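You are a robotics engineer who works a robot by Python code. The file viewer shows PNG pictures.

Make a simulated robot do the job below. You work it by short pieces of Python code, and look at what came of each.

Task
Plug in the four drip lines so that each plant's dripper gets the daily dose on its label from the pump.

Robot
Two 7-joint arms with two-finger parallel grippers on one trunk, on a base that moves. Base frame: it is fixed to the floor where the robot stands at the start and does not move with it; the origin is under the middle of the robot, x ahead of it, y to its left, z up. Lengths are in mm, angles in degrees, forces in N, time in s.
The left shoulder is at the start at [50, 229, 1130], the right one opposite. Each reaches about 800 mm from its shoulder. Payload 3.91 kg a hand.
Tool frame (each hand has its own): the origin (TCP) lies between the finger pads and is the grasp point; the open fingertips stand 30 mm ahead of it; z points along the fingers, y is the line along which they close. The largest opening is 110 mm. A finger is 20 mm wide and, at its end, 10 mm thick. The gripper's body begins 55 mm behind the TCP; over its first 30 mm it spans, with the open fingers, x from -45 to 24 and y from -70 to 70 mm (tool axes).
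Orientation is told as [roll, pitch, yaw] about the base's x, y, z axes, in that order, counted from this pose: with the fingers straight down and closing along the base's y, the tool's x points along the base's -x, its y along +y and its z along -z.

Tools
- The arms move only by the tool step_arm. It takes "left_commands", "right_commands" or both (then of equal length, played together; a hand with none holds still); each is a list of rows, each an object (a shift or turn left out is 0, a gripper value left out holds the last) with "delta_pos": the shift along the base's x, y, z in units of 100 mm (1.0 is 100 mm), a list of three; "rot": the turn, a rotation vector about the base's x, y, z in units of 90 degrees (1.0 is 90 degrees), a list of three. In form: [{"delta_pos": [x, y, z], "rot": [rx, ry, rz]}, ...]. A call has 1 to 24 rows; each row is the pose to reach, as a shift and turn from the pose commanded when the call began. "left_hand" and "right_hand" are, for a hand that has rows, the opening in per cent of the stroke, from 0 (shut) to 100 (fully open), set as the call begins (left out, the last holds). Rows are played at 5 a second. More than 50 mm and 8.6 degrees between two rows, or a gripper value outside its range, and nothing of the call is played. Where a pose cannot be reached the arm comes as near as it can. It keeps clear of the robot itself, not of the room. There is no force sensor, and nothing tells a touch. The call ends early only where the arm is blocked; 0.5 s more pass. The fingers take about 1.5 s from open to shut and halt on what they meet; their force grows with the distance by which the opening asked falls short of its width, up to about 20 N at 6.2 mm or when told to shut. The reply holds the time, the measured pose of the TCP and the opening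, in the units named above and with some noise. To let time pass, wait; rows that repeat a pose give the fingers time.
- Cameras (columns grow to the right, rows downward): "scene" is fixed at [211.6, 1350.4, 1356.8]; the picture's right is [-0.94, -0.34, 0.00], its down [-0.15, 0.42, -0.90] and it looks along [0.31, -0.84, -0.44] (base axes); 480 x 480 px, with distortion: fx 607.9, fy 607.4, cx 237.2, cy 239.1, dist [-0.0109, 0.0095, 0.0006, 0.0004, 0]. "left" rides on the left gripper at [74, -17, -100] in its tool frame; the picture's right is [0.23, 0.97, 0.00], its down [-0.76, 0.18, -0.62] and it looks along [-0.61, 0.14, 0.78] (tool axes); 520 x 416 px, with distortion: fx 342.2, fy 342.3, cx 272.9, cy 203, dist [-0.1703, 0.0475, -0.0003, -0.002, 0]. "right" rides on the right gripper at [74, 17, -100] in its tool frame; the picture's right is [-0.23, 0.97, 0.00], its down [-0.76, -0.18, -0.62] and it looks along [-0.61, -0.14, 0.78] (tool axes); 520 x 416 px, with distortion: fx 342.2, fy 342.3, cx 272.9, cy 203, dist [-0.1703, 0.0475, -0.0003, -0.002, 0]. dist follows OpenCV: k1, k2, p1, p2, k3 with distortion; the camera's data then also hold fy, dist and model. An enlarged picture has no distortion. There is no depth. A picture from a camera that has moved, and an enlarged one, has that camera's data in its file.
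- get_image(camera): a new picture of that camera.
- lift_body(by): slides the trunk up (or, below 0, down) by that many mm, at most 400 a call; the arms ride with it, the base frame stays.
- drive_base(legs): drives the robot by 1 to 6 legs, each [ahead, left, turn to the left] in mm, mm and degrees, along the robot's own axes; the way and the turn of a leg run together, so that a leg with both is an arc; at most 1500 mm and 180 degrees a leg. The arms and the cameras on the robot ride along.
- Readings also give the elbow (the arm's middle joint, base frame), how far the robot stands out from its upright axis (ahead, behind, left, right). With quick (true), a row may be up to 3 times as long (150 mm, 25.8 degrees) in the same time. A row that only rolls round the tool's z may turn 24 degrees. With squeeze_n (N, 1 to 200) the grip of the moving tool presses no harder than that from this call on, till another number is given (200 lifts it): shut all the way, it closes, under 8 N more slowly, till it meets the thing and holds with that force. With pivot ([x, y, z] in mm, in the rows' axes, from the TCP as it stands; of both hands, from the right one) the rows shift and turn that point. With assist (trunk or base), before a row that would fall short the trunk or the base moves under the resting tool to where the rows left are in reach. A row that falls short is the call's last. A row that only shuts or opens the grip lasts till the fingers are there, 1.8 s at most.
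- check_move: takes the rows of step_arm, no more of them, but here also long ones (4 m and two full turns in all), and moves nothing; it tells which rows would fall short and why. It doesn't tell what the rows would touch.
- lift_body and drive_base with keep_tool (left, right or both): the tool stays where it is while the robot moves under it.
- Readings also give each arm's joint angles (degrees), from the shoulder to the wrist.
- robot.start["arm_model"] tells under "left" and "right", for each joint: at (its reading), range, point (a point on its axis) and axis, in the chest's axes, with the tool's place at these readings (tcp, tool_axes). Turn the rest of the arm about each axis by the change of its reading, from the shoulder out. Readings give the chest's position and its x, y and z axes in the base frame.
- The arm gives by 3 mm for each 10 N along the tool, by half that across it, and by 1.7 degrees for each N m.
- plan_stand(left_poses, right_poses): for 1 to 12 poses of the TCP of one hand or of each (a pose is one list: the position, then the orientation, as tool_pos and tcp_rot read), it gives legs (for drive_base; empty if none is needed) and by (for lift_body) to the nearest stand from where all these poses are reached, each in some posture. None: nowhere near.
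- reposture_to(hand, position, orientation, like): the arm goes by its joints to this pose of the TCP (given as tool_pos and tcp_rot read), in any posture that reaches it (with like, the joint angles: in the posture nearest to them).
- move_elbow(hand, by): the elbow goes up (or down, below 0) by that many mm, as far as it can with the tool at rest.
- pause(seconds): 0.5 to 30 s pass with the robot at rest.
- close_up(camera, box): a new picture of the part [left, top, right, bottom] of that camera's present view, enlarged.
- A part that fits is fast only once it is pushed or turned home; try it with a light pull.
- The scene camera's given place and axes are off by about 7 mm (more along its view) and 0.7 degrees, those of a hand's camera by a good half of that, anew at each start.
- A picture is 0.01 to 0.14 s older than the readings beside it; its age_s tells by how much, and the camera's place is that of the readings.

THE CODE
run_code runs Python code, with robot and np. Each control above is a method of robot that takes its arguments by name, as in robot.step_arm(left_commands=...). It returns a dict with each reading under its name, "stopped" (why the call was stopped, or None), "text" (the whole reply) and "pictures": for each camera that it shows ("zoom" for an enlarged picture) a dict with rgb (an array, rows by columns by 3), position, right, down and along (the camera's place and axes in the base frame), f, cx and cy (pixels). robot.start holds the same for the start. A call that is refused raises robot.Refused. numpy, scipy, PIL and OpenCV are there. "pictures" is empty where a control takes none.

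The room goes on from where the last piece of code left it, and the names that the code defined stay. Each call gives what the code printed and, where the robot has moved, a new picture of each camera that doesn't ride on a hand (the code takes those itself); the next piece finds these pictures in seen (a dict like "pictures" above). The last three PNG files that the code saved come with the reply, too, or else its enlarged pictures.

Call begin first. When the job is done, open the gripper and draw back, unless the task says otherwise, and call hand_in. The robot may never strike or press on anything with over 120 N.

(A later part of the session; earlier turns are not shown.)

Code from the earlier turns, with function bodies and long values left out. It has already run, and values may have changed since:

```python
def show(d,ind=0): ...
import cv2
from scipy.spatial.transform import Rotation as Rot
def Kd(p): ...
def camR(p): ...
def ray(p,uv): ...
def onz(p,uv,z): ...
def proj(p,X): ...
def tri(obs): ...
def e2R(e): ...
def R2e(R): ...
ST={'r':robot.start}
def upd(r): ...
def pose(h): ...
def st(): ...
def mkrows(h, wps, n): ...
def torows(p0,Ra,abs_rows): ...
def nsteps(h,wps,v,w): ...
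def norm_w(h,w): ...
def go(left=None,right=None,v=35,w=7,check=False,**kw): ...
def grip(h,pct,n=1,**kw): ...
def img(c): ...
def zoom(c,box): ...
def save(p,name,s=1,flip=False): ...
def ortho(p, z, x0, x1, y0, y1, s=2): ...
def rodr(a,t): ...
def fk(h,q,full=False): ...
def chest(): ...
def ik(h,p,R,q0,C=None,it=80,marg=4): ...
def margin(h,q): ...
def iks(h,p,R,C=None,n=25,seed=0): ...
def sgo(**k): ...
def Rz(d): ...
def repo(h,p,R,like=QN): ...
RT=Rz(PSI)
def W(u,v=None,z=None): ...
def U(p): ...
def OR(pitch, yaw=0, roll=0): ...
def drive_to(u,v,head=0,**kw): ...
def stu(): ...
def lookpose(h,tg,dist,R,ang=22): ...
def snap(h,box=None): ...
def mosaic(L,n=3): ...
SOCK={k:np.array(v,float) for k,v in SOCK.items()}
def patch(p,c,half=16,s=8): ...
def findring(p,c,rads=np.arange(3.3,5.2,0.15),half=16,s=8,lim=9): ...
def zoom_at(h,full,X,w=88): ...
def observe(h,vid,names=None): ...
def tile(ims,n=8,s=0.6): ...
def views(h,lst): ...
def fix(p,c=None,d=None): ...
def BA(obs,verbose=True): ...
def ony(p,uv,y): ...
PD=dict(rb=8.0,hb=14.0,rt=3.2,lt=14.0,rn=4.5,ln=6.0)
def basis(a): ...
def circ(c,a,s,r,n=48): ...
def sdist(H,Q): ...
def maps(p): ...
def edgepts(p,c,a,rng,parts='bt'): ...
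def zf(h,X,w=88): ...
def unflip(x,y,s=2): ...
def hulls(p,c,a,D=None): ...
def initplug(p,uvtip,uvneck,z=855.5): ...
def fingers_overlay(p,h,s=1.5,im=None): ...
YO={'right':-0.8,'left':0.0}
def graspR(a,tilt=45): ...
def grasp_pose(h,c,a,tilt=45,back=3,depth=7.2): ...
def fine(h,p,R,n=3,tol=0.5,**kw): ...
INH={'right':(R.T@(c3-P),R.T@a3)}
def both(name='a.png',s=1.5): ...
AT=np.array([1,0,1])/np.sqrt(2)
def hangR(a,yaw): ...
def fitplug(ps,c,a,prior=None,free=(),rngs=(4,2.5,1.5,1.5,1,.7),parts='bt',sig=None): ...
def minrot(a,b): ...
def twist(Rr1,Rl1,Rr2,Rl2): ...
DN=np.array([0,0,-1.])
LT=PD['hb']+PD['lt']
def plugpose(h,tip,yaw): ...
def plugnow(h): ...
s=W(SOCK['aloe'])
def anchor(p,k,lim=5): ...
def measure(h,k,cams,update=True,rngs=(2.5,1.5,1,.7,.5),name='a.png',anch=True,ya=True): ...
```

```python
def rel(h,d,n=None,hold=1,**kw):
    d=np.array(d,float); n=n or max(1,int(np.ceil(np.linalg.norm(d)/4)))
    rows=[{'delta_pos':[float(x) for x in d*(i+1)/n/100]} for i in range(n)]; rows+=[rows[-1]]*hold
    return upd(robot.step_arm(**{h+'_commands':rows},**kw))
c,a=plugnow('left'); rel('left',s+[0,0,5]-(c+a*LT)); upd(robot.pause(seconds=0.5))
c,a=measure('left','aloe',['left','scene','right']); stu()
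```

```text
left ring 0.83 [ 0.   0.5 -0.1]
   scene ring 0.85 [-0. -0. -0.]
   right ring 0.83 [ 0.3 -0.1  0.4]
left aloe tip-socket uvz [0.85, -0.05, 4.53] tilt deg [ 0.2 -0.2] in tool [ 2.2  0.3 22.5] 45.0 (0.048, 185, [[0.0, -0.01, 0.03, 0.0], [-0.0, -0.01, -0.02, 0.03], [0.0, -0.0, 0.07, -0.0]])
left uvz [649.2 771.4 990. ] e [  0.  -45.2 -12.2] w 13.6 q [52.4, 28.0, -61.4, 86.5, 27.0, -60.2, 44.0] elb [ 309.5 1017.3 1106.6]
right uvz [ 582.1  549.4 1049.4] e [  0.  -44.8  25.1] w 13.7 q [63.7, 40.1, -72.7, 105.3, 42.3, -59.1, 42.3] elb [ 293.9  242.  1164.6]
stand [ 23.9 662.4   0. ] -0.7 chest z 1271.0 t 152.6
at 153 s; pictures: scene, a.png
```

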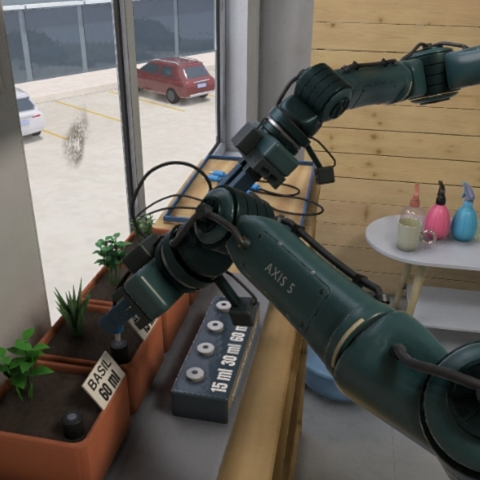

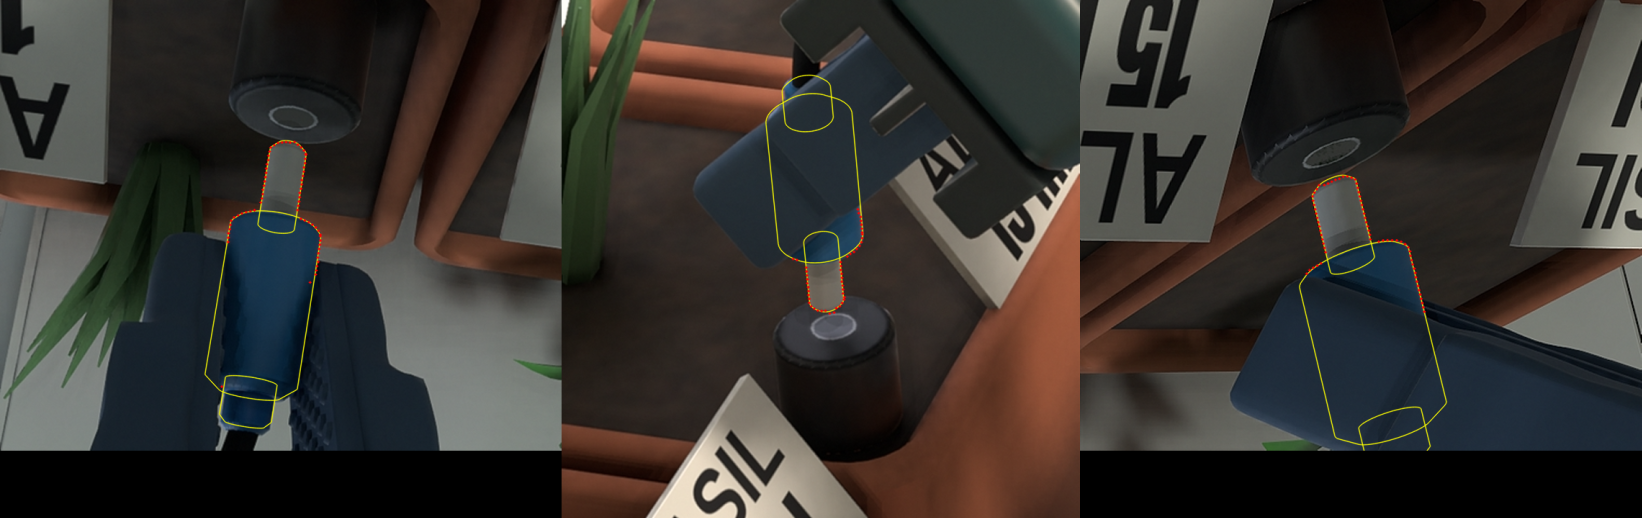

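```python
rel('left',s+[0,0,4]-(c+a*LT)); upd(robot.pause(seconds=0.5))
c,a=measure('left','aloe',['left','scene','right']); d=s-(c+a*LT)
def look(h,k,cams,name='a.png',dz=6):
    s=W(SOCK[k]); ims=[]
    for cam in cams:
        full=fix(snap(cam)); dist=np.dot(s-full['position'],full['along']); Ww=full['rgb'].shape[1]
        p=zf(cam,s+[0,0,dz],max(Ww/6,full['f']/dist*62)); im=p['rgb'][::-1,::-1] if p['down'][2]>0.1 else p['rgb']; ims.append(im[:416] if cam!='scene' else im[32:448])
    save(np.hstack(ims),name)
def tipread(h,k):
    c,a=plugnow(h); return np.round(U(c+a*LT-W(SOCK[k])),1)
if np.hypot(d[0],d[1])<0.6:
    rel('left',d+[0,0,-5],n=5); print(tipread('left','aloe')); look('left','aloe',['left','scene','right'],'b.png')
```

```text
left ring 0.83 [-0.1  0.6 -0.4]
   scene ring 0.73 [ 0.1 -0.   0.1]
   right ring 0.83 [ 0.3 -0.1  0.4]
left aloe tip-socket uvz [-0.11, -0.24, 3.61] tilt deg [ 0.  -0.2] in tool [ 4.   0.8 21.4] 45.2 (0.07, 176, [[0.0, -0.01, 0.03, 0.02], [-0.01, -0.01, 0.02, 0.03], [0.0, 0.01, 0.18, 0.0]])
[-2.4  0.4 -2.3]
at 155 s; pictures: scene, a.png, b.png
```

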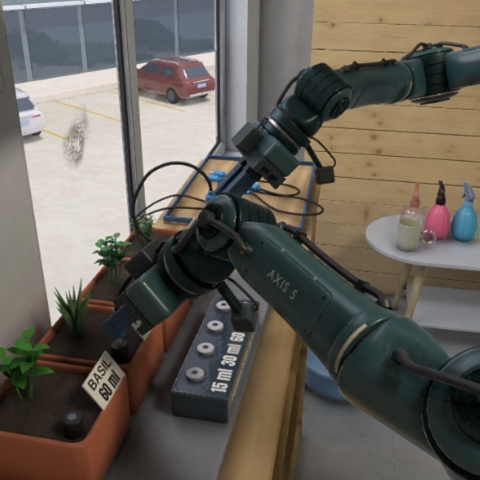

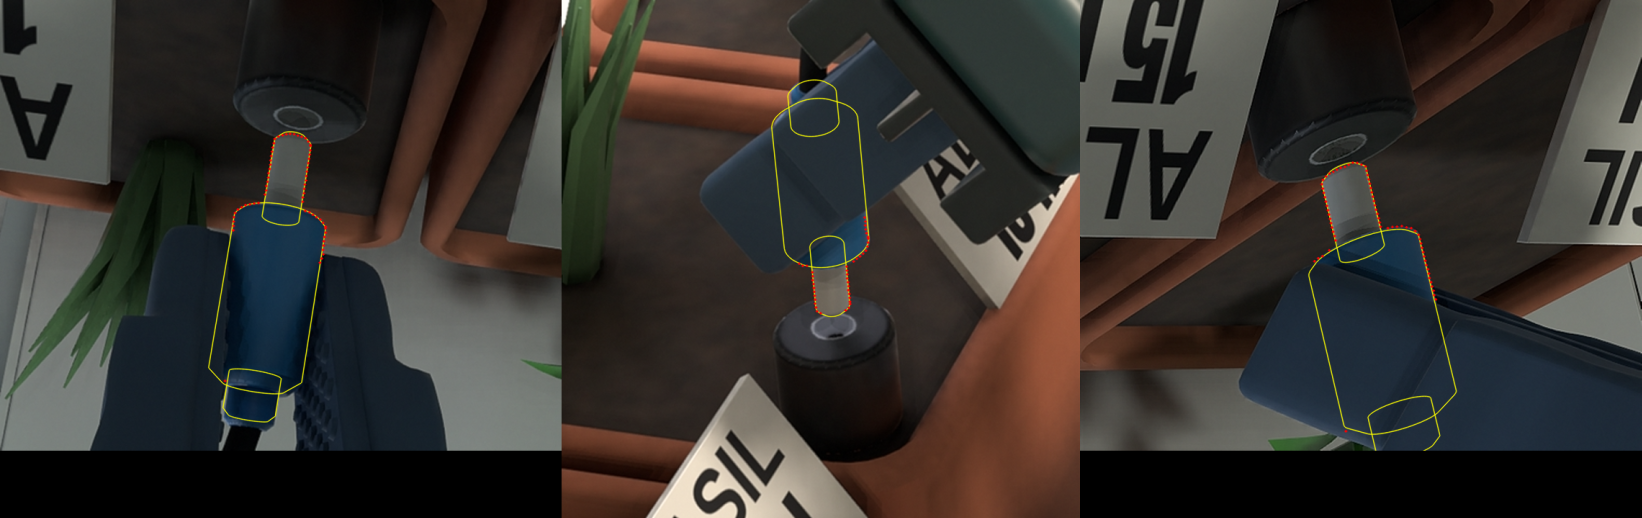

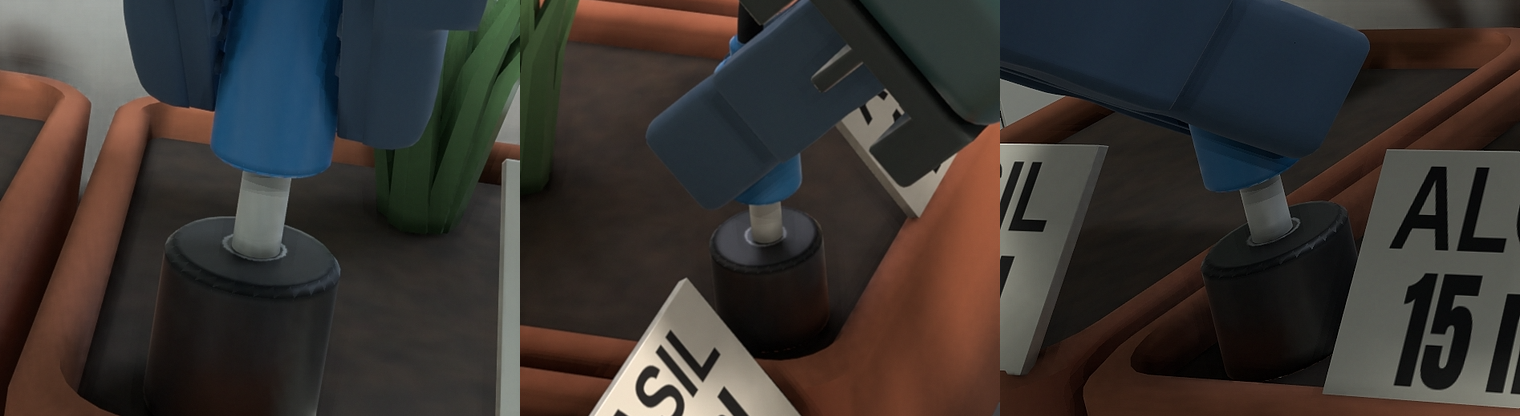

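```python
upd(robot.pause(seconds=0.7)); print(tipread('left','aloe')); stu()
c,a=measure('left','aloe',['left','scene','right'],update=False,anch=False)
```

```text
[-2.4  0.4 -2.4]
left uvz [647.5 771.1 983.5] e [ -0.  -45.6 -12.1] w 13.6 q [51.5, 28.0, -61.5, 86.4, 25.8, -59.3, 44.5] elb [ 310.  1017.2 1101.6]
right uvz [ 582.   549.3 1049.4] e [  0.1 -44.8  25. ] w 13.7 q [63.7, 40.1, -72.7, 105.3, 42.3, -59.1, 42.3] elb [ 293.9  242.  1164.6]
stand [ 23.9 662.5   0. ] -0.7 chest z 1271.0 t 155.5
left aloe tip-socket uvz [-0.6, -0.29, -2.55] tilt deg [ 0.6 -0.2] in tool [ 2.8  0.4 22.8] 45.0 (0.035, 123, [[0.14, 0.01, 0.02, 0.02], [0.34, -0.06, -0.06, 0.03], [-0.2, 0.16, 0.04, 0.01]])
at 156 s; pictures: scene, a.png
```

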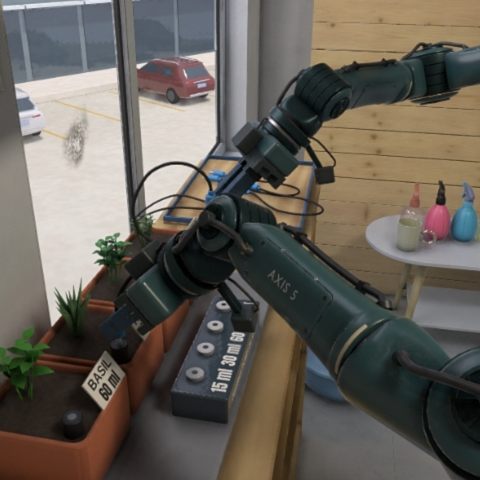

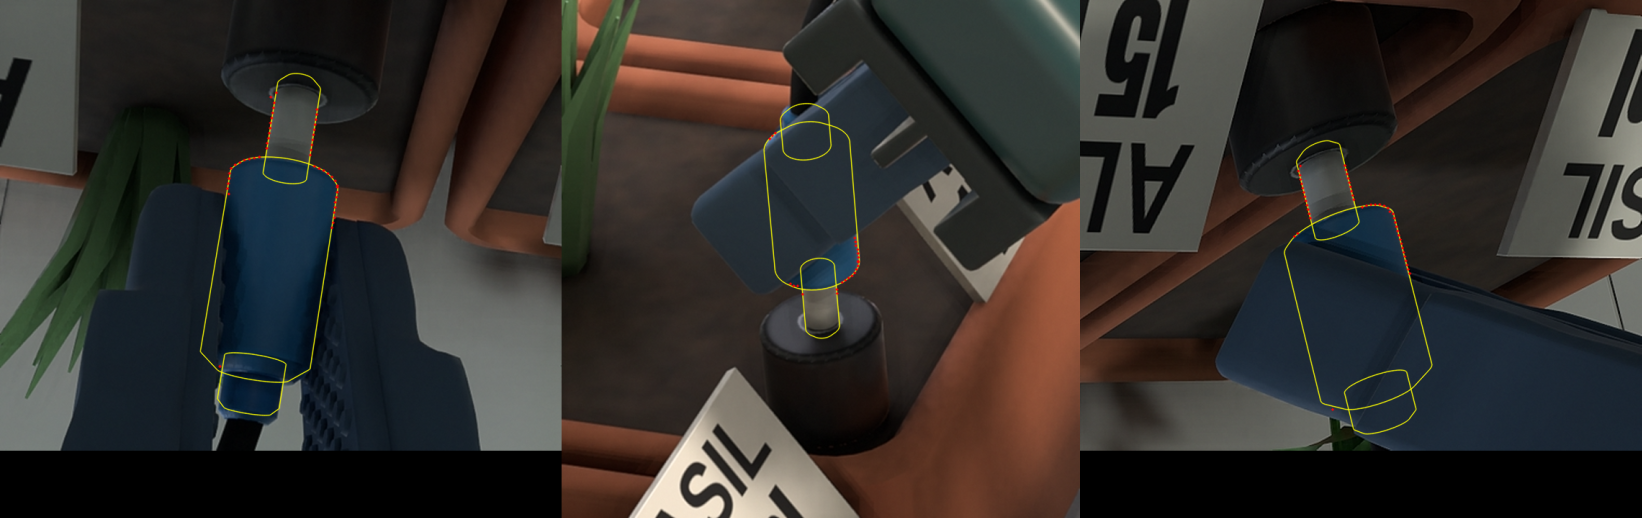

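```python
INH['left']=(np.array([2.8,0.4,22.8]),INH['left'][1]); cmd=-5
for i in range(3):
    r=rel('left',[0,0,-4],n=3,hold=2); cmd-=4; print(cmd,tipread('left','aloe'),R2e(RT.T@pose('left')[1]),ST['r']['left_gripper_width'])
    if r['stopped'] or tipread('left','aloe')[2]-cmd>7: break
look('left','aloe',['left','scene','right'],'b.png')
```

```text
-9 [ 0.6 -0.5 -6.7] [  0.1 -45.6 -12.2] 13.6
-13 [-0.7 -0.3 -8.9] [  0.1 -45.9 -12.2] 13.6
-17 [ 0.5  0.4 -9.6] [  0.5 -45.6 -12.2] 13.6
at 159 s; pictures: scene, b.png
```

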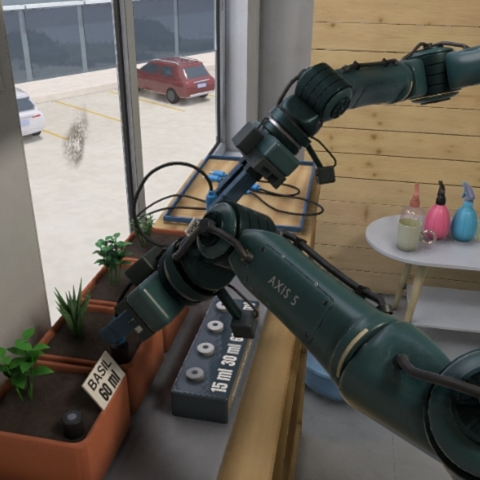

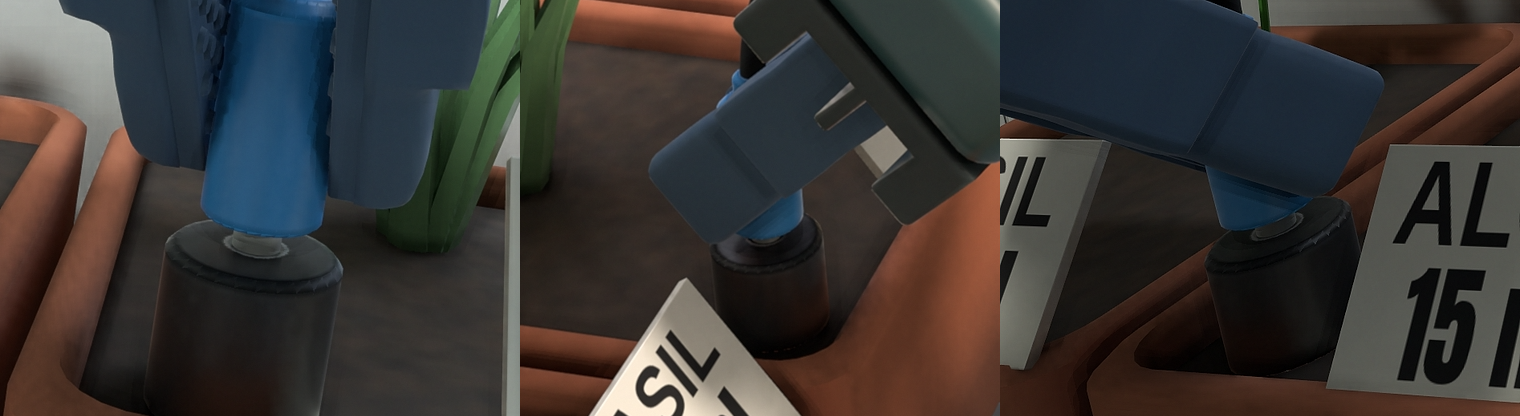

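```python
c,a=measure('left','aloe',['left','scene','right'],update=False,anch=False)
fw=RT@Rz(-12)@np.array([1.,0,0])
r=rel('left',fw*2.3,n=2,hold=3); print(cmd,tipread('left','aloe'),R2e(RT.T@pose('left')[1]),ST['r']['left_gripper_width'])
look('left','aloe',['left','scene','right'],'b.png')
```

```text
left aloe tip-socket uvz [0.39, 0.01, -10.15] tilt deg [1.3 0.1] in tool [ 3.5 -0.  22.9] 44.4 (0.06, 79, [[0.44, 0.01, 0.1, 0.0], [0.15, -0.43, -0.03, 0.0], [-0.19, -0.26, -0.02, -0.04]])
-17 [ 0.5  0.1 -9.8] [  0.1 -45.3 -12.4] 13.6
at 160 s; pictures: scene, a.png, b.png
```

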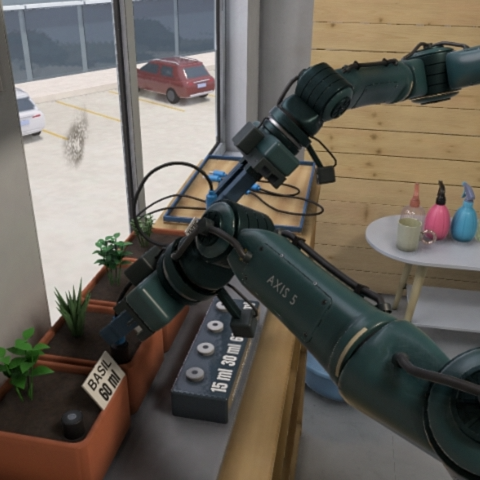

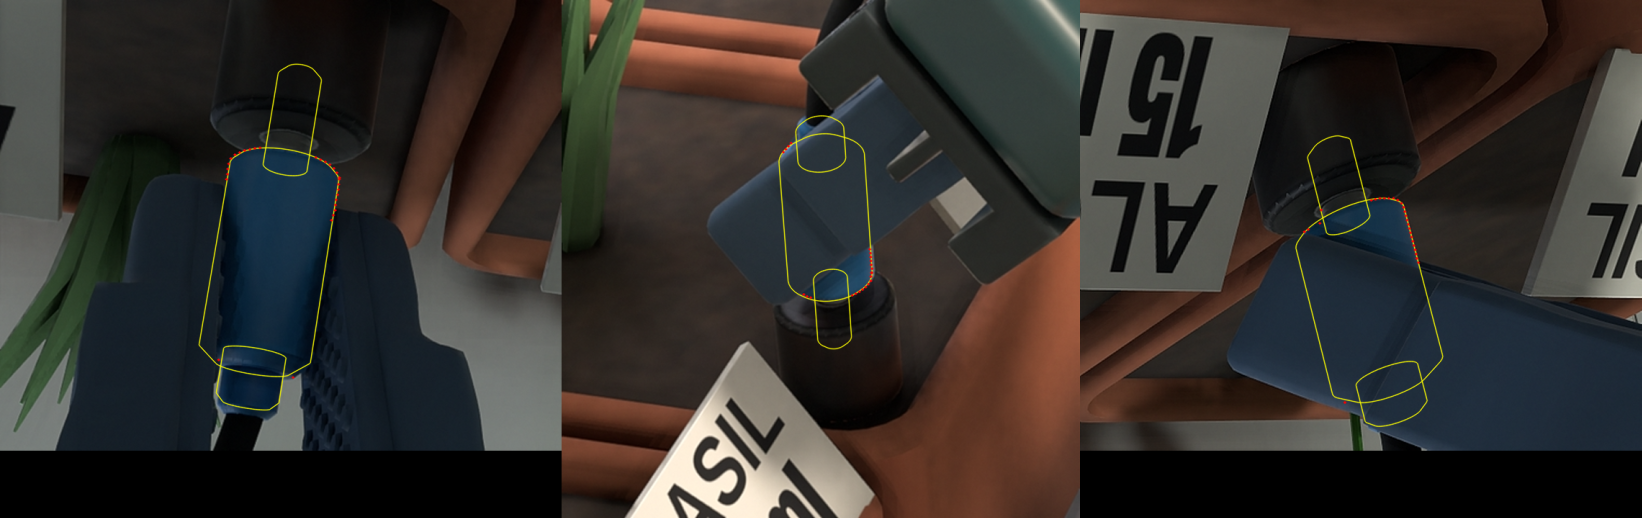

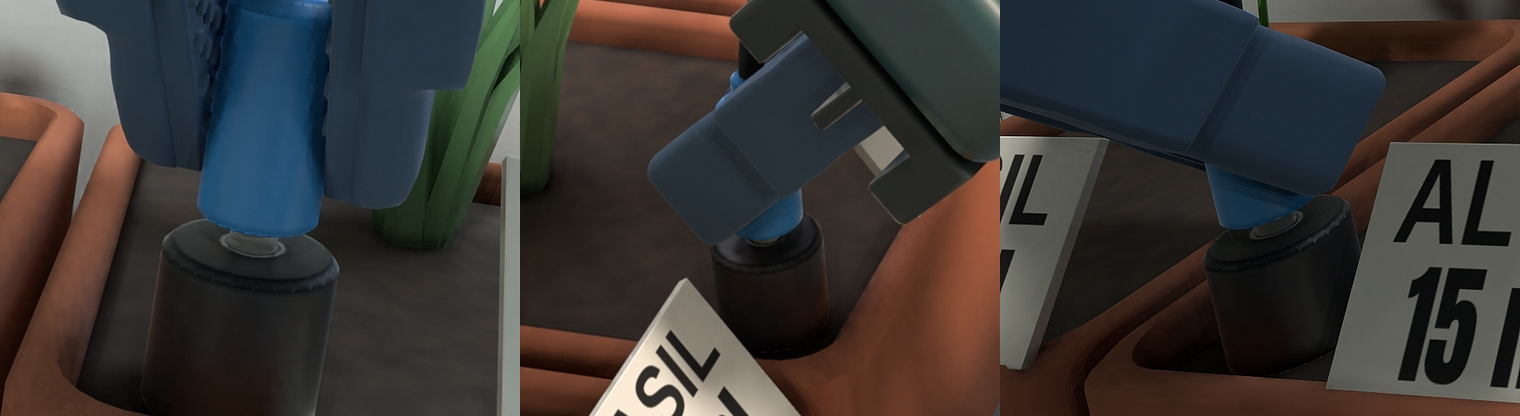

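```python
r=rel('left',fw*0.7+[0,0,-3],n=3,hold=3); cmd-=3; print(cmd,tipread('left','aloe'),R2e(RT.T@pose('left')[1]),ST['r']['left_gripper_width']); stu()
c,a=measure('left','aloe',['left','scene','right'],update=False,anch=False,name=None)
look('left','aloe',['left','scene','right'],'b.png')
```

```text
-20 [  0.2  -2.  -13.1] [  0.4 -45.2 -12.3] 13.6
left uvz [648.7 769.1 973. ] e [  0.4 -45.2 -12.3] w 13.6 q [50.9, 27.2, -61.9, 84.4, 25.5, -58.3, 44.1] elb [ 308.5 1009.7 1100.7]
right uvz [ 580.4  549.5 1050.4] e [ -0.1 -44.9  25.1] w 13.7 q [63.7, 40.1, -72.7, 105.3, 42.3, -59.1, 42.3] elb [ 293.9  242.  1164.6]
stand [ 23.9 662.5   0. ] -0.7 chest z 1270.9 t 161.2
left aloe tip-socket uvz [-0.21, -0.08, -14.56] tilt deg [-0.5  0.4] in tool [ 4.2  2.1 23.4] 45.8 (0.051, 49, [[-0.76, -0.4, 0.04, 0.0], [0.1, -0.33, -0.03, 0.0], [0.03, -0.01, -0.01, 0.0]])
at 161 s; pictures: scene, b.png
```

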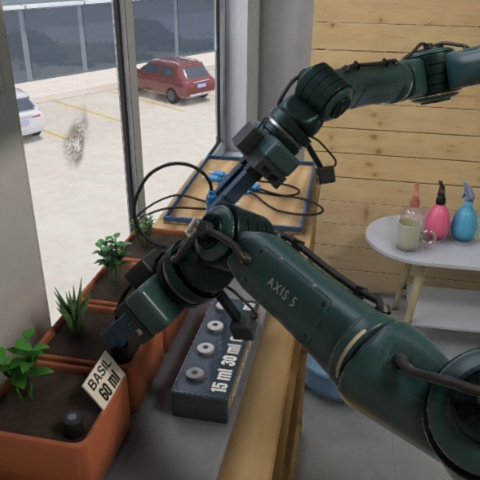

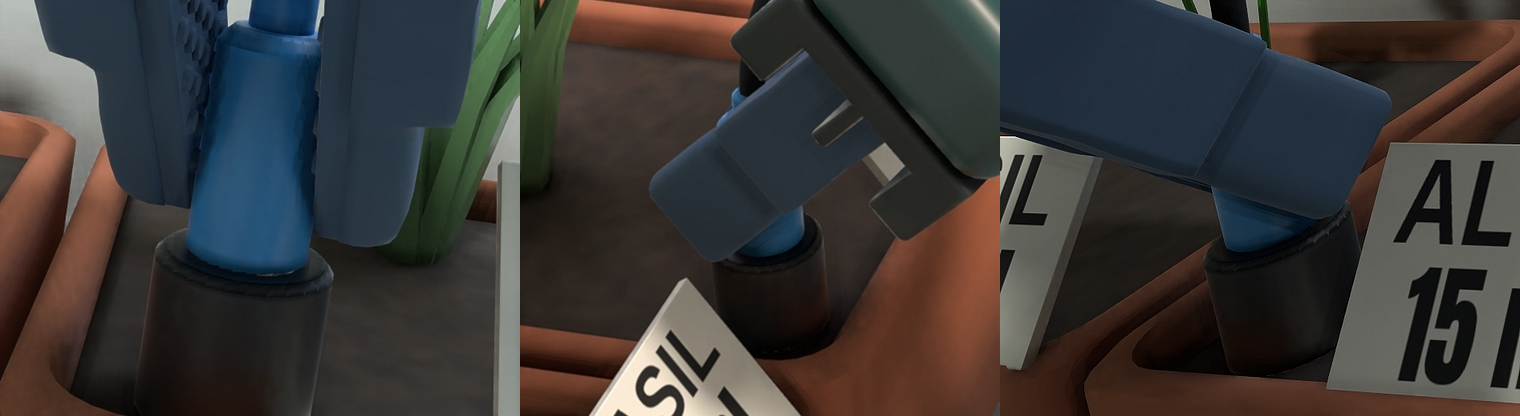

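```python
r=rel('left',-fw*3.0+[0,0,6],n=3,hold=2); cmd+=6; print(cmd,tipread('left','aloe'))
r=rel('left',-fw*0.8+[0,0,3.0],n=3,hold=3); cmd+=3; print(cmd,tipread('left','aloe'),R2e(RT.T@pose('left')[1]))
c,a=measure('left','aloe',['left','scene','right'],update=False,anch=False,name=None)
look('left','aloe',['left','scene','right'],'b.png')
```

```text
-14 [  0.   -2.  -13.2]
-11 [  0.   -1.8 -13.2] [  0.3 -44.9 -12.1]
left aloe tip-socket uvz [-0.24, -0.06, -14.47] tilt deg [-0.6  0.4] in tool [ 4.   1.9 23.4] 45.6 (0.063, 60, [[-0.55, -0.54, 0.03, 0.0], [0.11, -0.44, -0.04, 0.0], [-0.02, 0.0, 0.0, 0.0]])
at 164 s; pictures: scene, b.png
```

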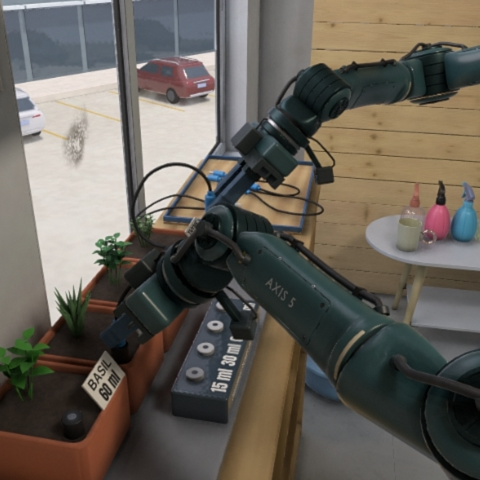

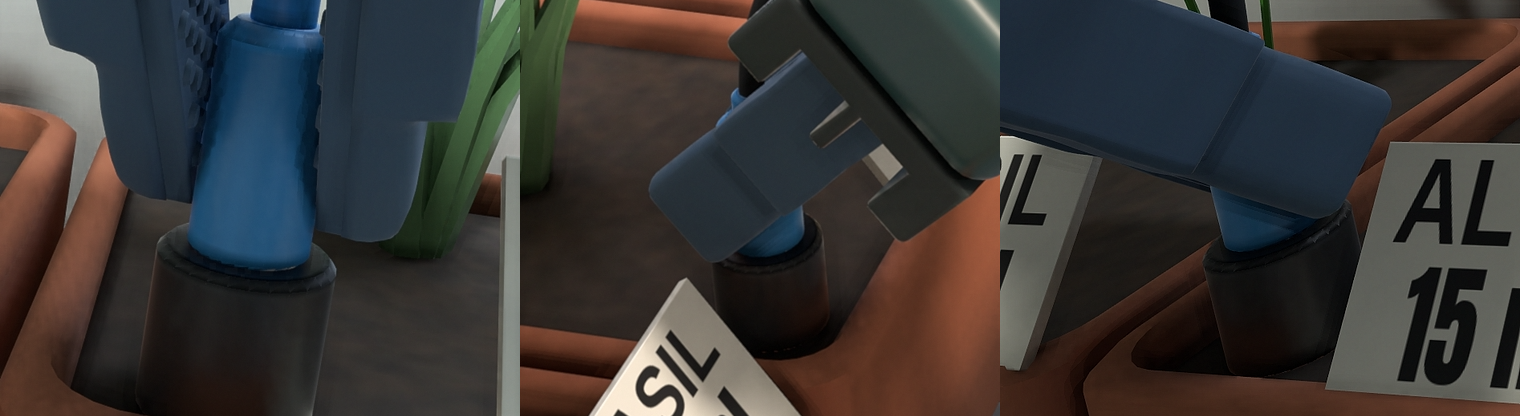

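```python
rel('left',fw*0.8+[0,0,-3.0],n=2); grip('left',24,n=2)
P,R=pose('left'); go(left=(P-fw*70+[0,0,30],R),v=15); both('b.png')
sgo(left=[(W(500,850,1040),OR(-45,-25)),(W(440,920,1010),OR(-42,-40))],v=25)
s=W(SOCK['o15'])
sgo(right=[plugpose('right',s+W(-10,-60,80),25),plugpose('right',s+[0,0,25],25)],v=20); upd(robot.pause(seconds=1)); stu()
both()
```

```text
OFF left [ 1.   2.5 -0.4] 0.6
left uvz [ 441.7  921.7 1009.5] e [  0.  -42.  -39.4] w 26.8 q [36.5, 82.6, -59.3, 126.2, 64.6, -34.1, 9.8] elb [ 125.1 1195.5 1231.1]
right uvz [557.9 743.5 966.2] e [ -0.2 -45.3  24.9] w 13.7 q [57.4, 7.7, -80.9, 85.0, 20.6, -62.7, 57.5] elb [ 334.2  405.4 1105.3]
stand [ 23.9 662.4   0. ] -0.7 chest z 1270.1 t 173.3
at 173 s; pictures: scene, b.png, a.png
```

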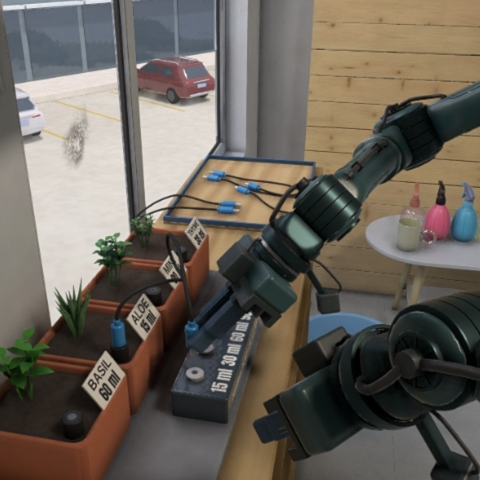

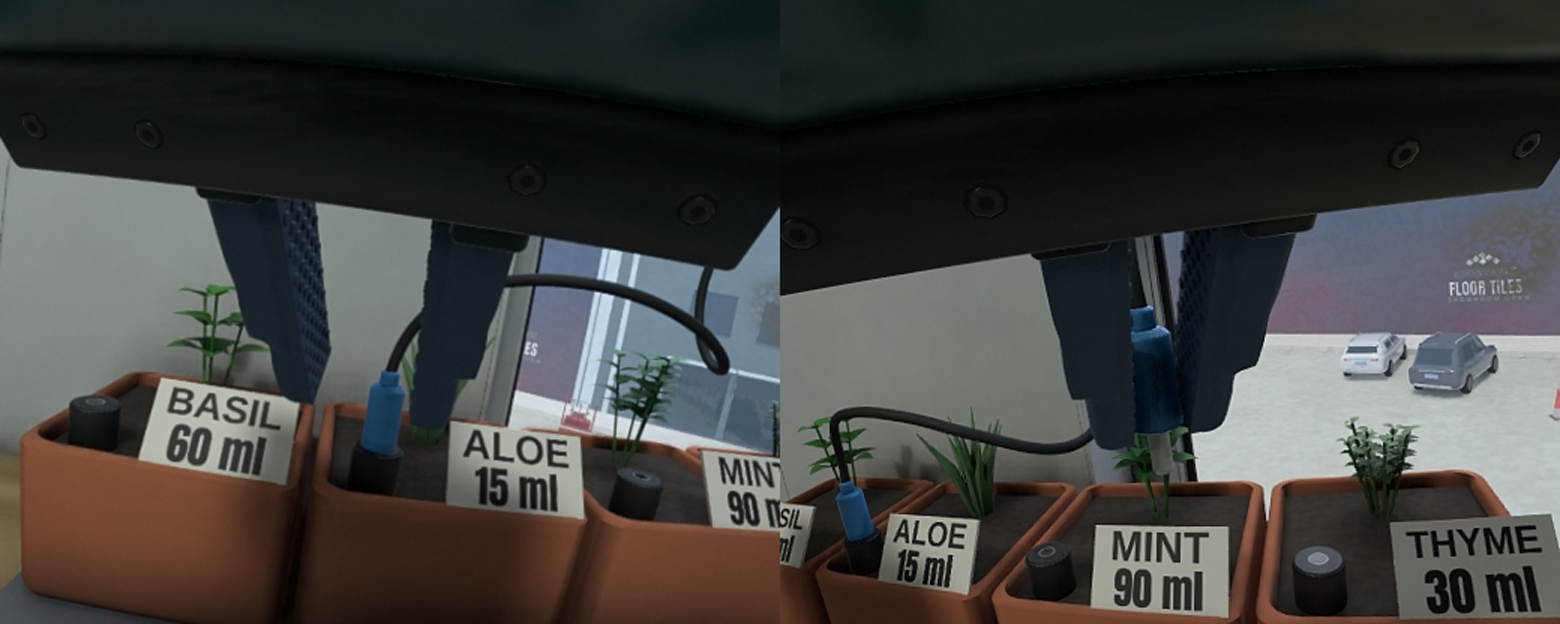

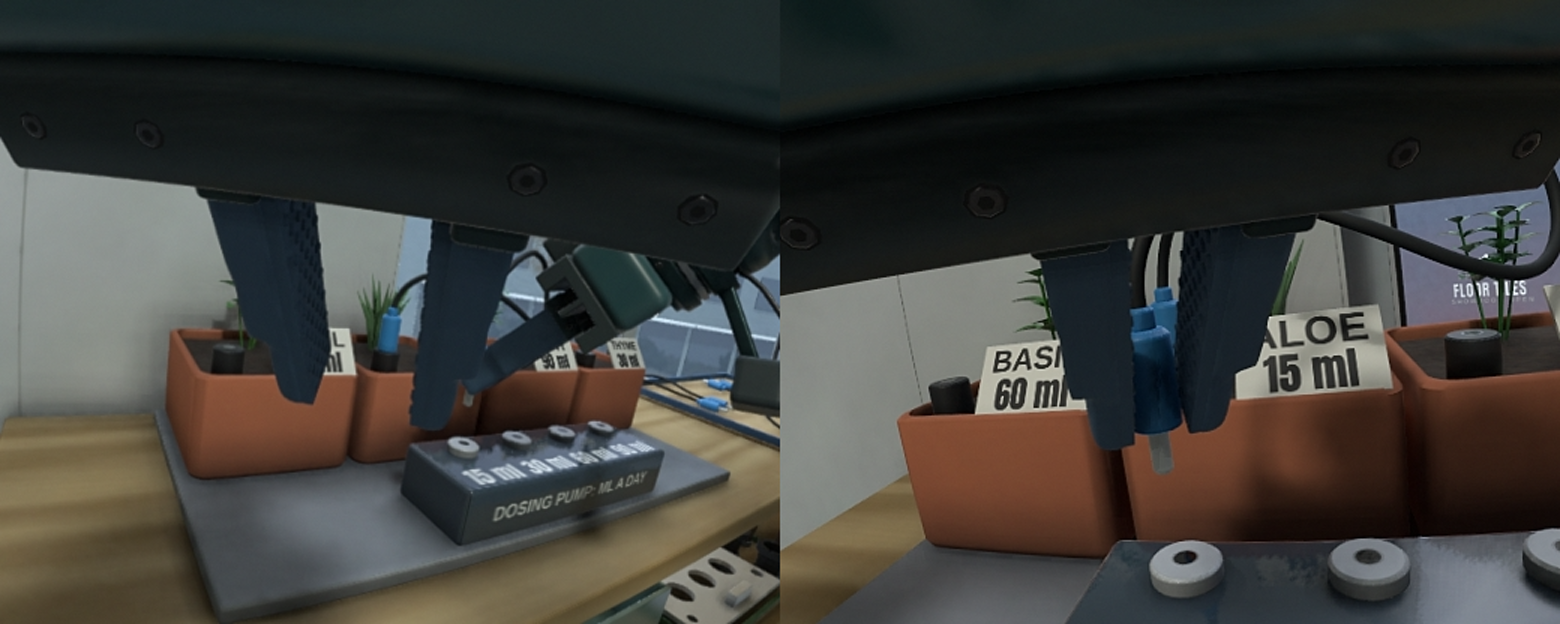

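```python
grip('left',100,n=1); upd(robot.pause(seconds=0.5))
c,a=measure('right','o15',['right','scene','left'],rngs=(3,2.5,1.5,1,.7,.5))
```

```text
right ring 0.85 [ 0.2 -0.4  0.1]
   scene ring 0.9 [-0.1  0.  -0.1]
   left ring 0.9 [ 0.2  0.3 -0.2]
right o15 tip-socket uvz [1.23, 2.98, 27.43] tilt deg [0.4 0.2] in tool [-6.3  1.4 24.7] 44.9 (0.048, 159, [[0.01, -0.0, 0.22, -0.01], [-0.02, -0.01, -0.09, 0.01], [-0.01, -0.01, 0.06, 0.03]])
at 175 s; pictures: scene, a.png
```

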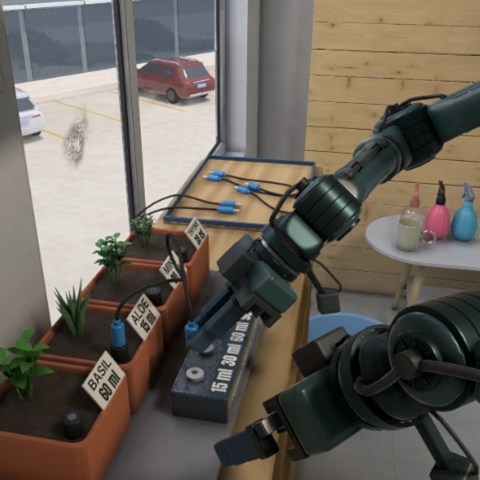

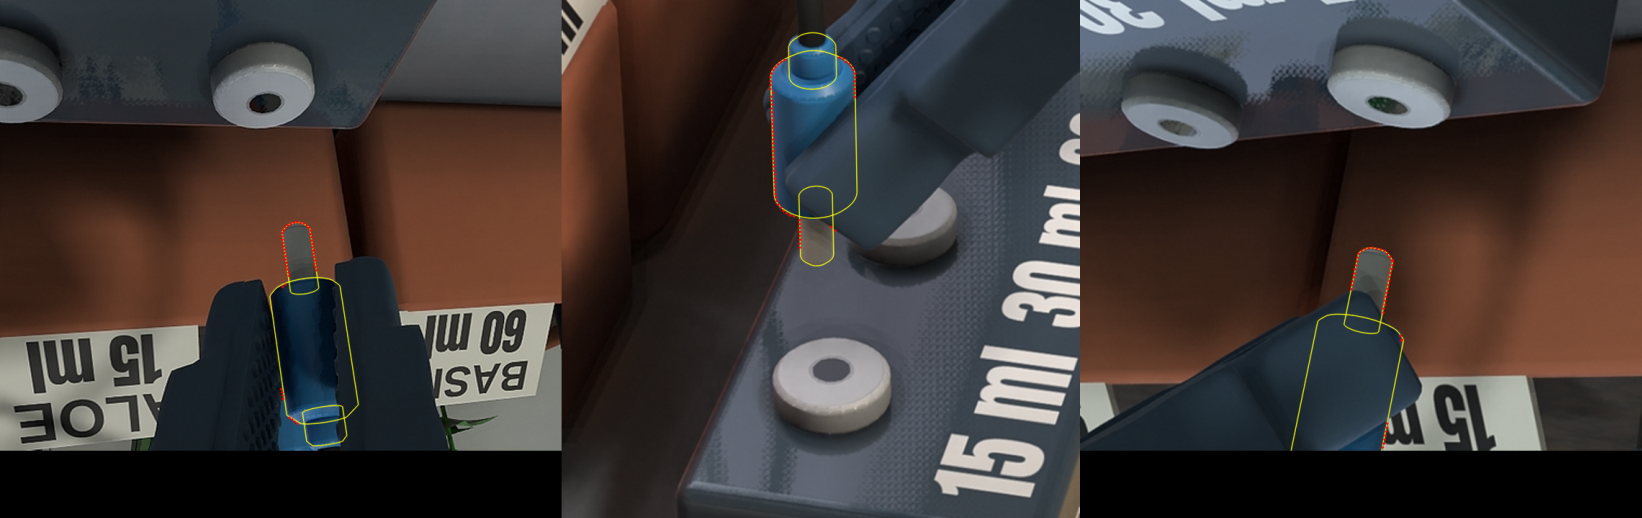

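```python
def align(h,k,cams,c,a,zh=4.5,tol=0.45,n=5):
    s=W(SOCK[k])
    for i in range(n):
        rel(h,s+[0,0,zh]-(c+a*LT)); upd(robot.pause(seconds=0.5))
        c,a=measure(h,k,cams); d=s-(c+a*LT)
        if np.hypot(d[0],d[1])<tol: return d
    return None
def heading(h):
    z=pose(h)[1][:,2].copy(); z[2]=0; return z/np.linalg.norm(z)
d=align('right','o15',['right','scene','left'],c,a)
if d is not None:
    fw=heading('right'); rel('right',d+[0,0,-6]+fw*0.5,n=6,hold=2); cmd=-6; print(tipread('right','o15'))
    c,a=measure('right','o15',['right','scene','left'],update=False,anch=False,name=None)
    look('right','o15',['right','scene','left'],'b.png')
```

```text
right ring 0.78 [-0.4  1.  -0.1]
   scene ring 0.79 [-0.1  0.  -0.1]
   left ring 0.8 [ 0.2  0.3 -0.2]
right o15 tip-socket uvz [0.32, -0.61, 4.14] tilt deg [0.5 0.2] in tool [-6.7  0.7 25.1] 44.7 (0.033, 161, [[-0.0, -0.0, -0.01, 0.01], [0.0, -0.01, 0.0, 0.11], [0.01, -0.01, -0.02, 0.02]])
   right ring 0.77 [0.4 0.1 0.8]
   scene ring 0.79 [-0.1  0.  -0.1]
   left ring 0.82 [ 0.2  0.3 -0.1]
right o15 tip-socket uvz [0.34, -0.67, 5.18] tilt deg [0.4 0.1] in tool [-6.8  0.6 24.7] 44.8 (0.034, 169, [[-0.0, 0.0, 0.03, 0.0], [0.0, -0.01, -0.0, 0.02], [0.01, -0.01, -0.08, 0.01]])
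   right ring 0.8 [-0.5  0.  -1. ]
   scene ring 0.76 [-0.1 -0.  -0. ]
   left ring 0.79 [ 0.2  0.3 -0.1]
right o15 tip-socket uvz [-0.7, 0.01, 4.35] tilt deg [0.6 0.2] in tool [-6.3 -0.6 23.8] 44.6 (0.052, 154, [[0.0, 0.01, -0.06, 0.02], [-0.0, 0.0, -0.06, 0.05], [-0.0, -0.01, 0.01, 0.05]])
   right ring 0.78 [ 0.8 -0.3  1.4]
   scene ring 0.78 [-0.1  0.  -0.1]
   left ring 0.8 [ 0.3  0.4 -0.2]
right o15 tip-socket uvz [0.56, -0.79, 4.1] tilt deg [0.6 0.2] in tool [-6.3  0.5 23.9] 44.6 (0.063, 159, [[-0.0, 0.01, -0.1, 0.0], [0.0, -0.01, -0.02, 0.11], [0.01, -0.01, -0.01, 0.01]])
   right ring 0.77 [ 0.2 -1.  -0.3]
   scene ring 0.77 [-0.1  0.  -0.1]
   left ring 0.82 [ 0.2  0.3 -0.2]
right o15 tip-socket uvz [-0.83, 0.8, 4.95] tilt deg [0.5 0.2] in tool [-6.6  0.3 24.2] 44.7 (0.06, 158, [[0.0, -0.01, 0.08, 0.05], [-0.0, -0.02, -0.04, 0.05], [0.0, -0.01, 0.01, 0.04]])
at 182 s; pictures: scene, a.png
```

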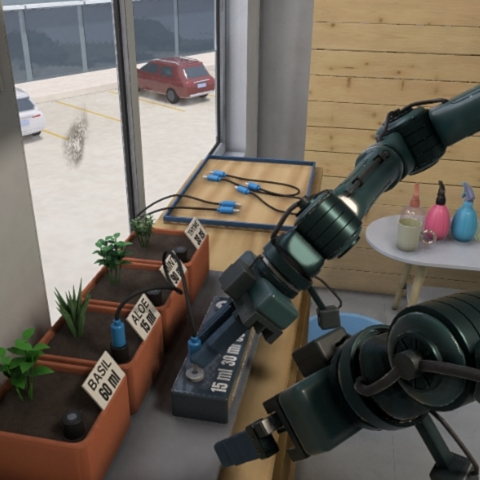

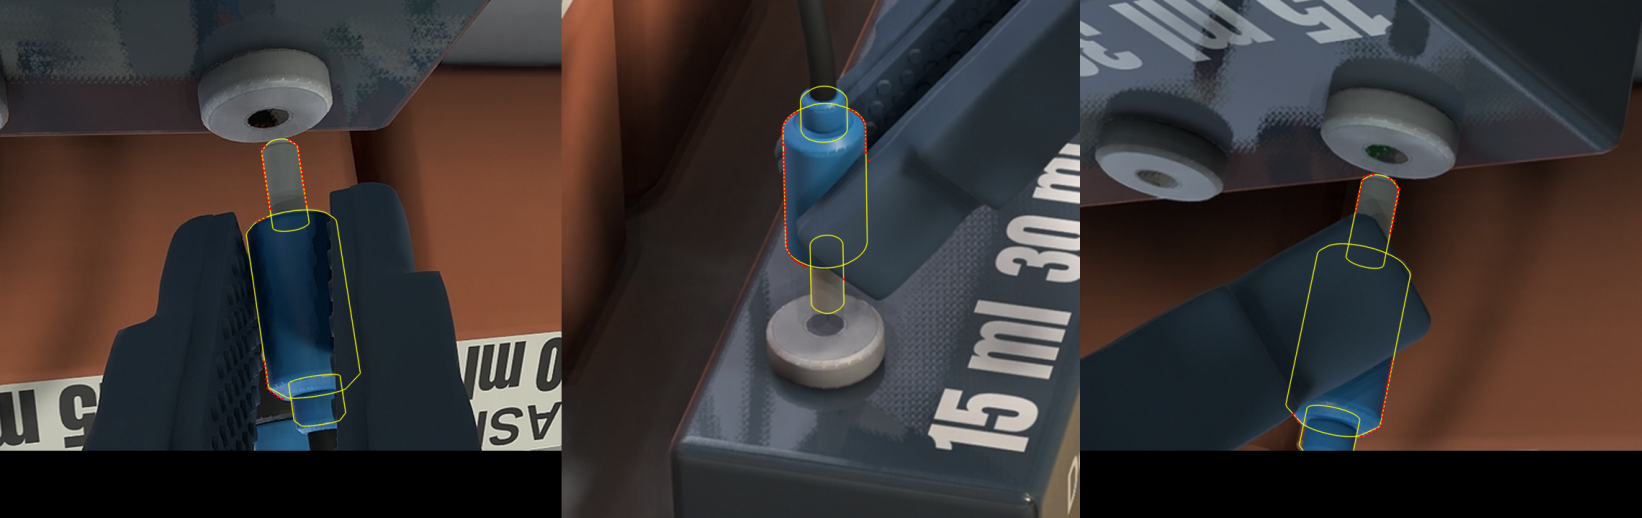

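```python
c,a=plugnow('right'); d=s-(c+a*LT); d[:2]*=0.6
fw=heading('right'); rel('right',d+[0,0,-6]+fw*0.5,n=8,hold=2); cmd=-6; print(tipread('right','o15'))
c,a=measure('right','o15',['right','scene','left'],update=False,anch=False,name=None)
look('right','o15',['right','scene','left'],'b.png')
```

```text
[ 0.2  0.1 -5.1]
right o15 tip-socket uvz [-0.17, -0.63, -5.09] tilt deg [-0.2 -0.3] in tool [-6.5 -0.1 23.9] 45.5 (0.053, 138, [[-0.24, 0.25, 0.07, -0.0], [0.19, -0.41, 0.06, -0.23], [0.21, -0.5, -0.13, -0.13]])
at 184 s; pictures: scene, b.png
```

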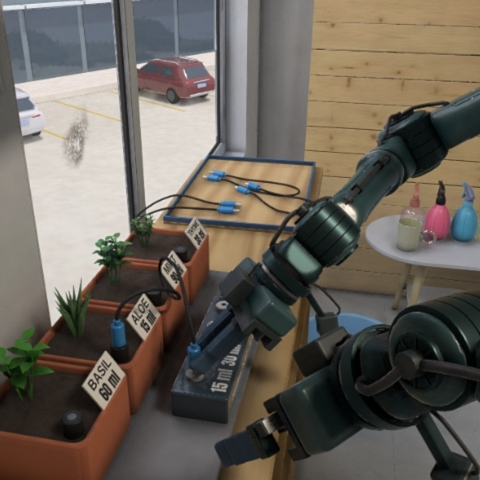

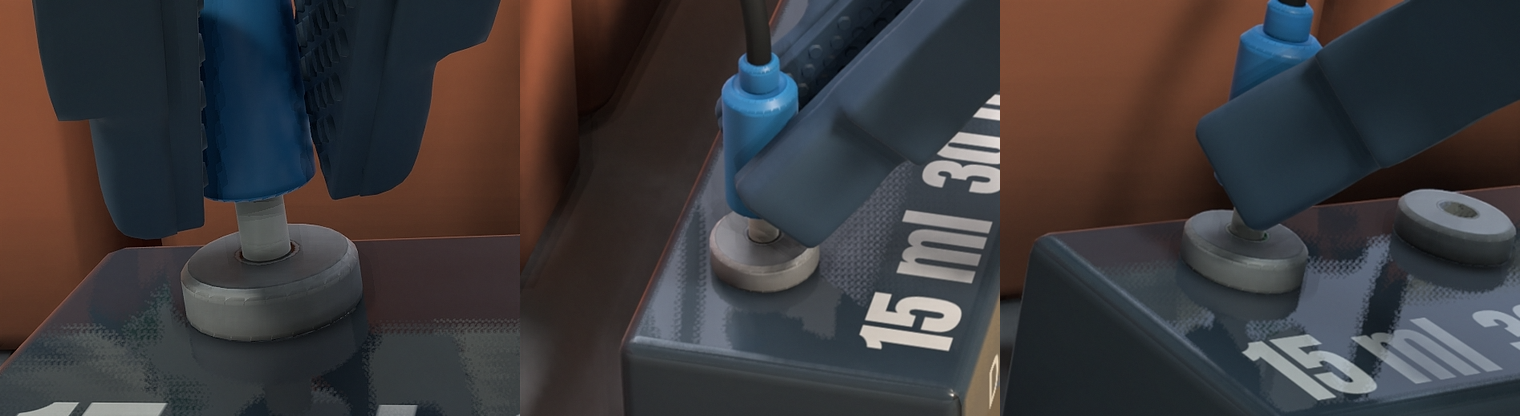

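```python
for dz,df in[(-5,0.3),(-5,1.2),(-3.5,1.0)]:
    r=rel('right',fw*df+[0,0,dz],n=3,hold=2); cmd+=dz; print(cmd,tipread('right','o15'),R2e(RT.T@pose('right')[1]),ST['r']['right_gripper_width'])
    if r['stopped']: break
c,a=measure('right','o15',['right','scene','left'],update=False,anch=False)
look('right','o15',['right','scene','left'],'b.png')
```

```text
-11 [ 0.6  0.1 -8.7] [ -0.4 -45.4  25. ] 13.7
-16 [ -0.7   1.1 -12.4] [ -0.4 -45.4  25. ] 13.7
-19.5 [ -0.7   1.3 -12.4] [ -0.4 -45.5  25.1] 13.7
right o15 tip-socket uvz [-0.18, 0.53, -11.29] tilt deg [-0.4 -0.7] in tool [-8.1 -0.5 24. ] 46.2 (0.061, 134, [[0.08, -0.09, 0.24, -0.05], [-0.11, -0.18, 0.04, -0.31], [-0.3, -0.12, -0.16, 0.0]])
at 188 s; pictures: scene, a.png, b.png
```

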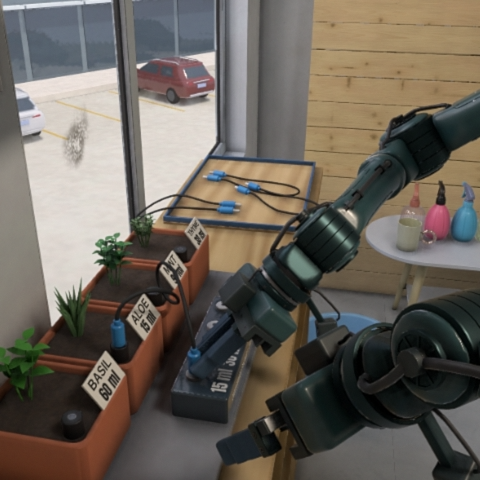

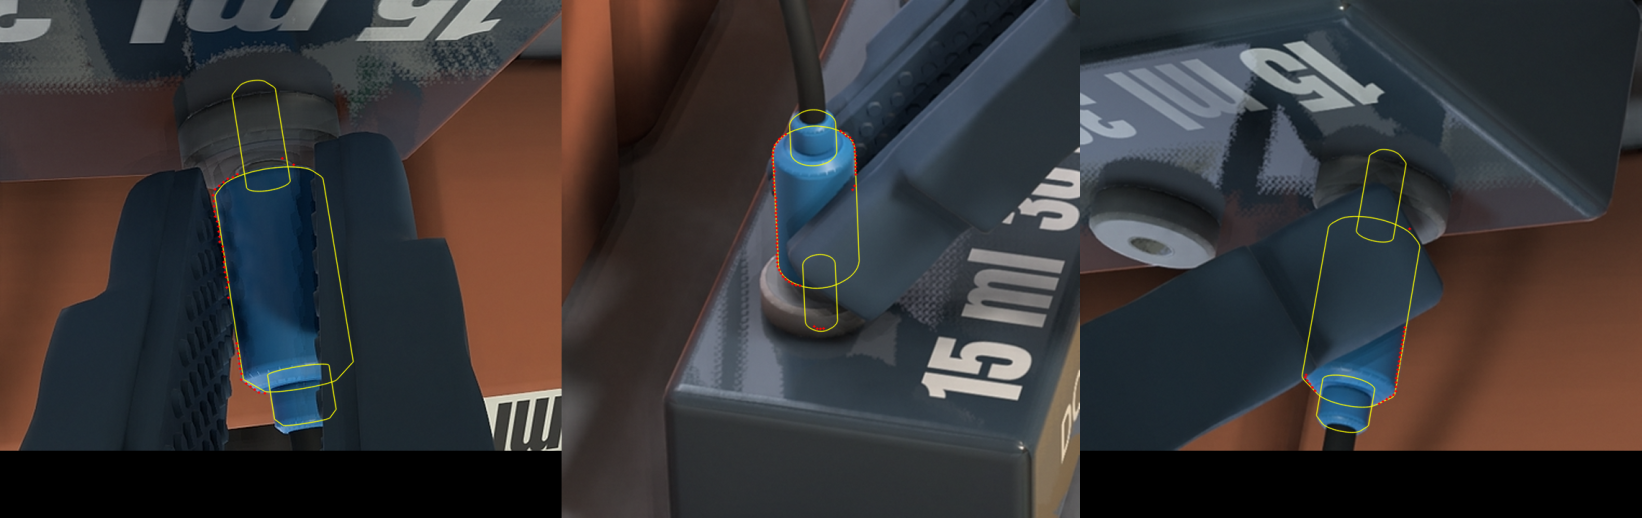

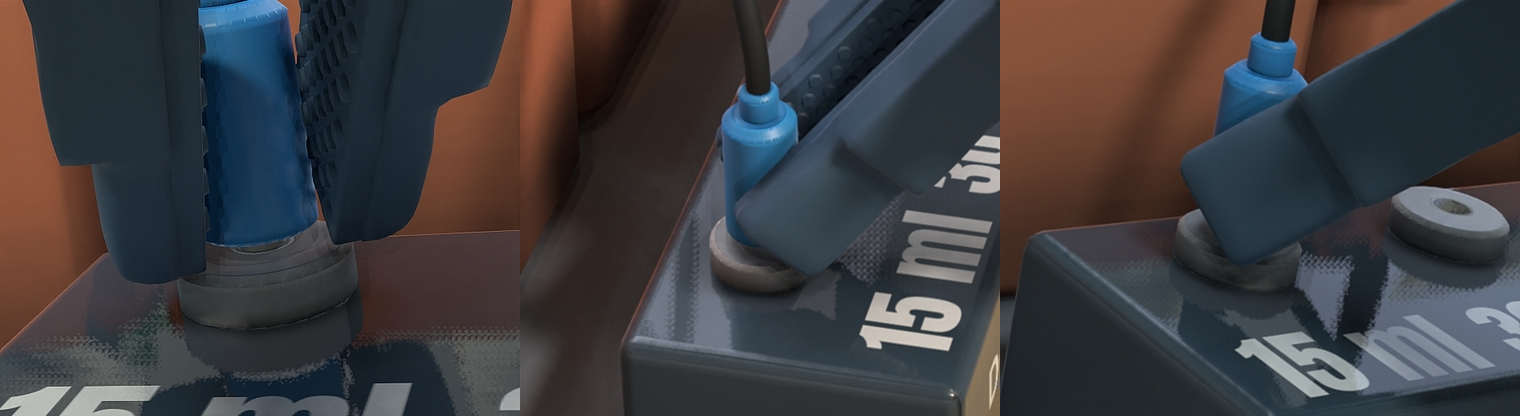

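```python
rel('right',-fw*2.5+[0,0,7],n=3); print(tipread('right','o15'))
cw,aw=c,a
grip('right',21,n=2); rel('right',[0,0,7],n=2); rel('right',fw*5,n=2); upd(robot.pause(seconds=0.5))
P,R=pose('right'); INH['right']=(R.T@(cw-P),R.T@aw); print(INH['right'])
c,a=measure('right','o15',['right','scene','left'],anch=False,ya=False)
```

```text
[ -0.6   1.2 -12.4]
(array([ 0.2,  1.1, 23.6]), array([ 0.7, -0. ,  0.7]))
right o15 tip-socket uvz [-0.03, 0.78, -11.81] tilt deg [-1.5 -0.6] in tool [ 0.1  1.  24.5] 47.0 (0.044, 139, [[0.44, 0.24, -0.03, -0.0], [-0.73, 0.35, -0.07, 0.03], [-1.18, -0.24, -0.07, -0.0]])
at 191 s; pictures: scene, a.png
```

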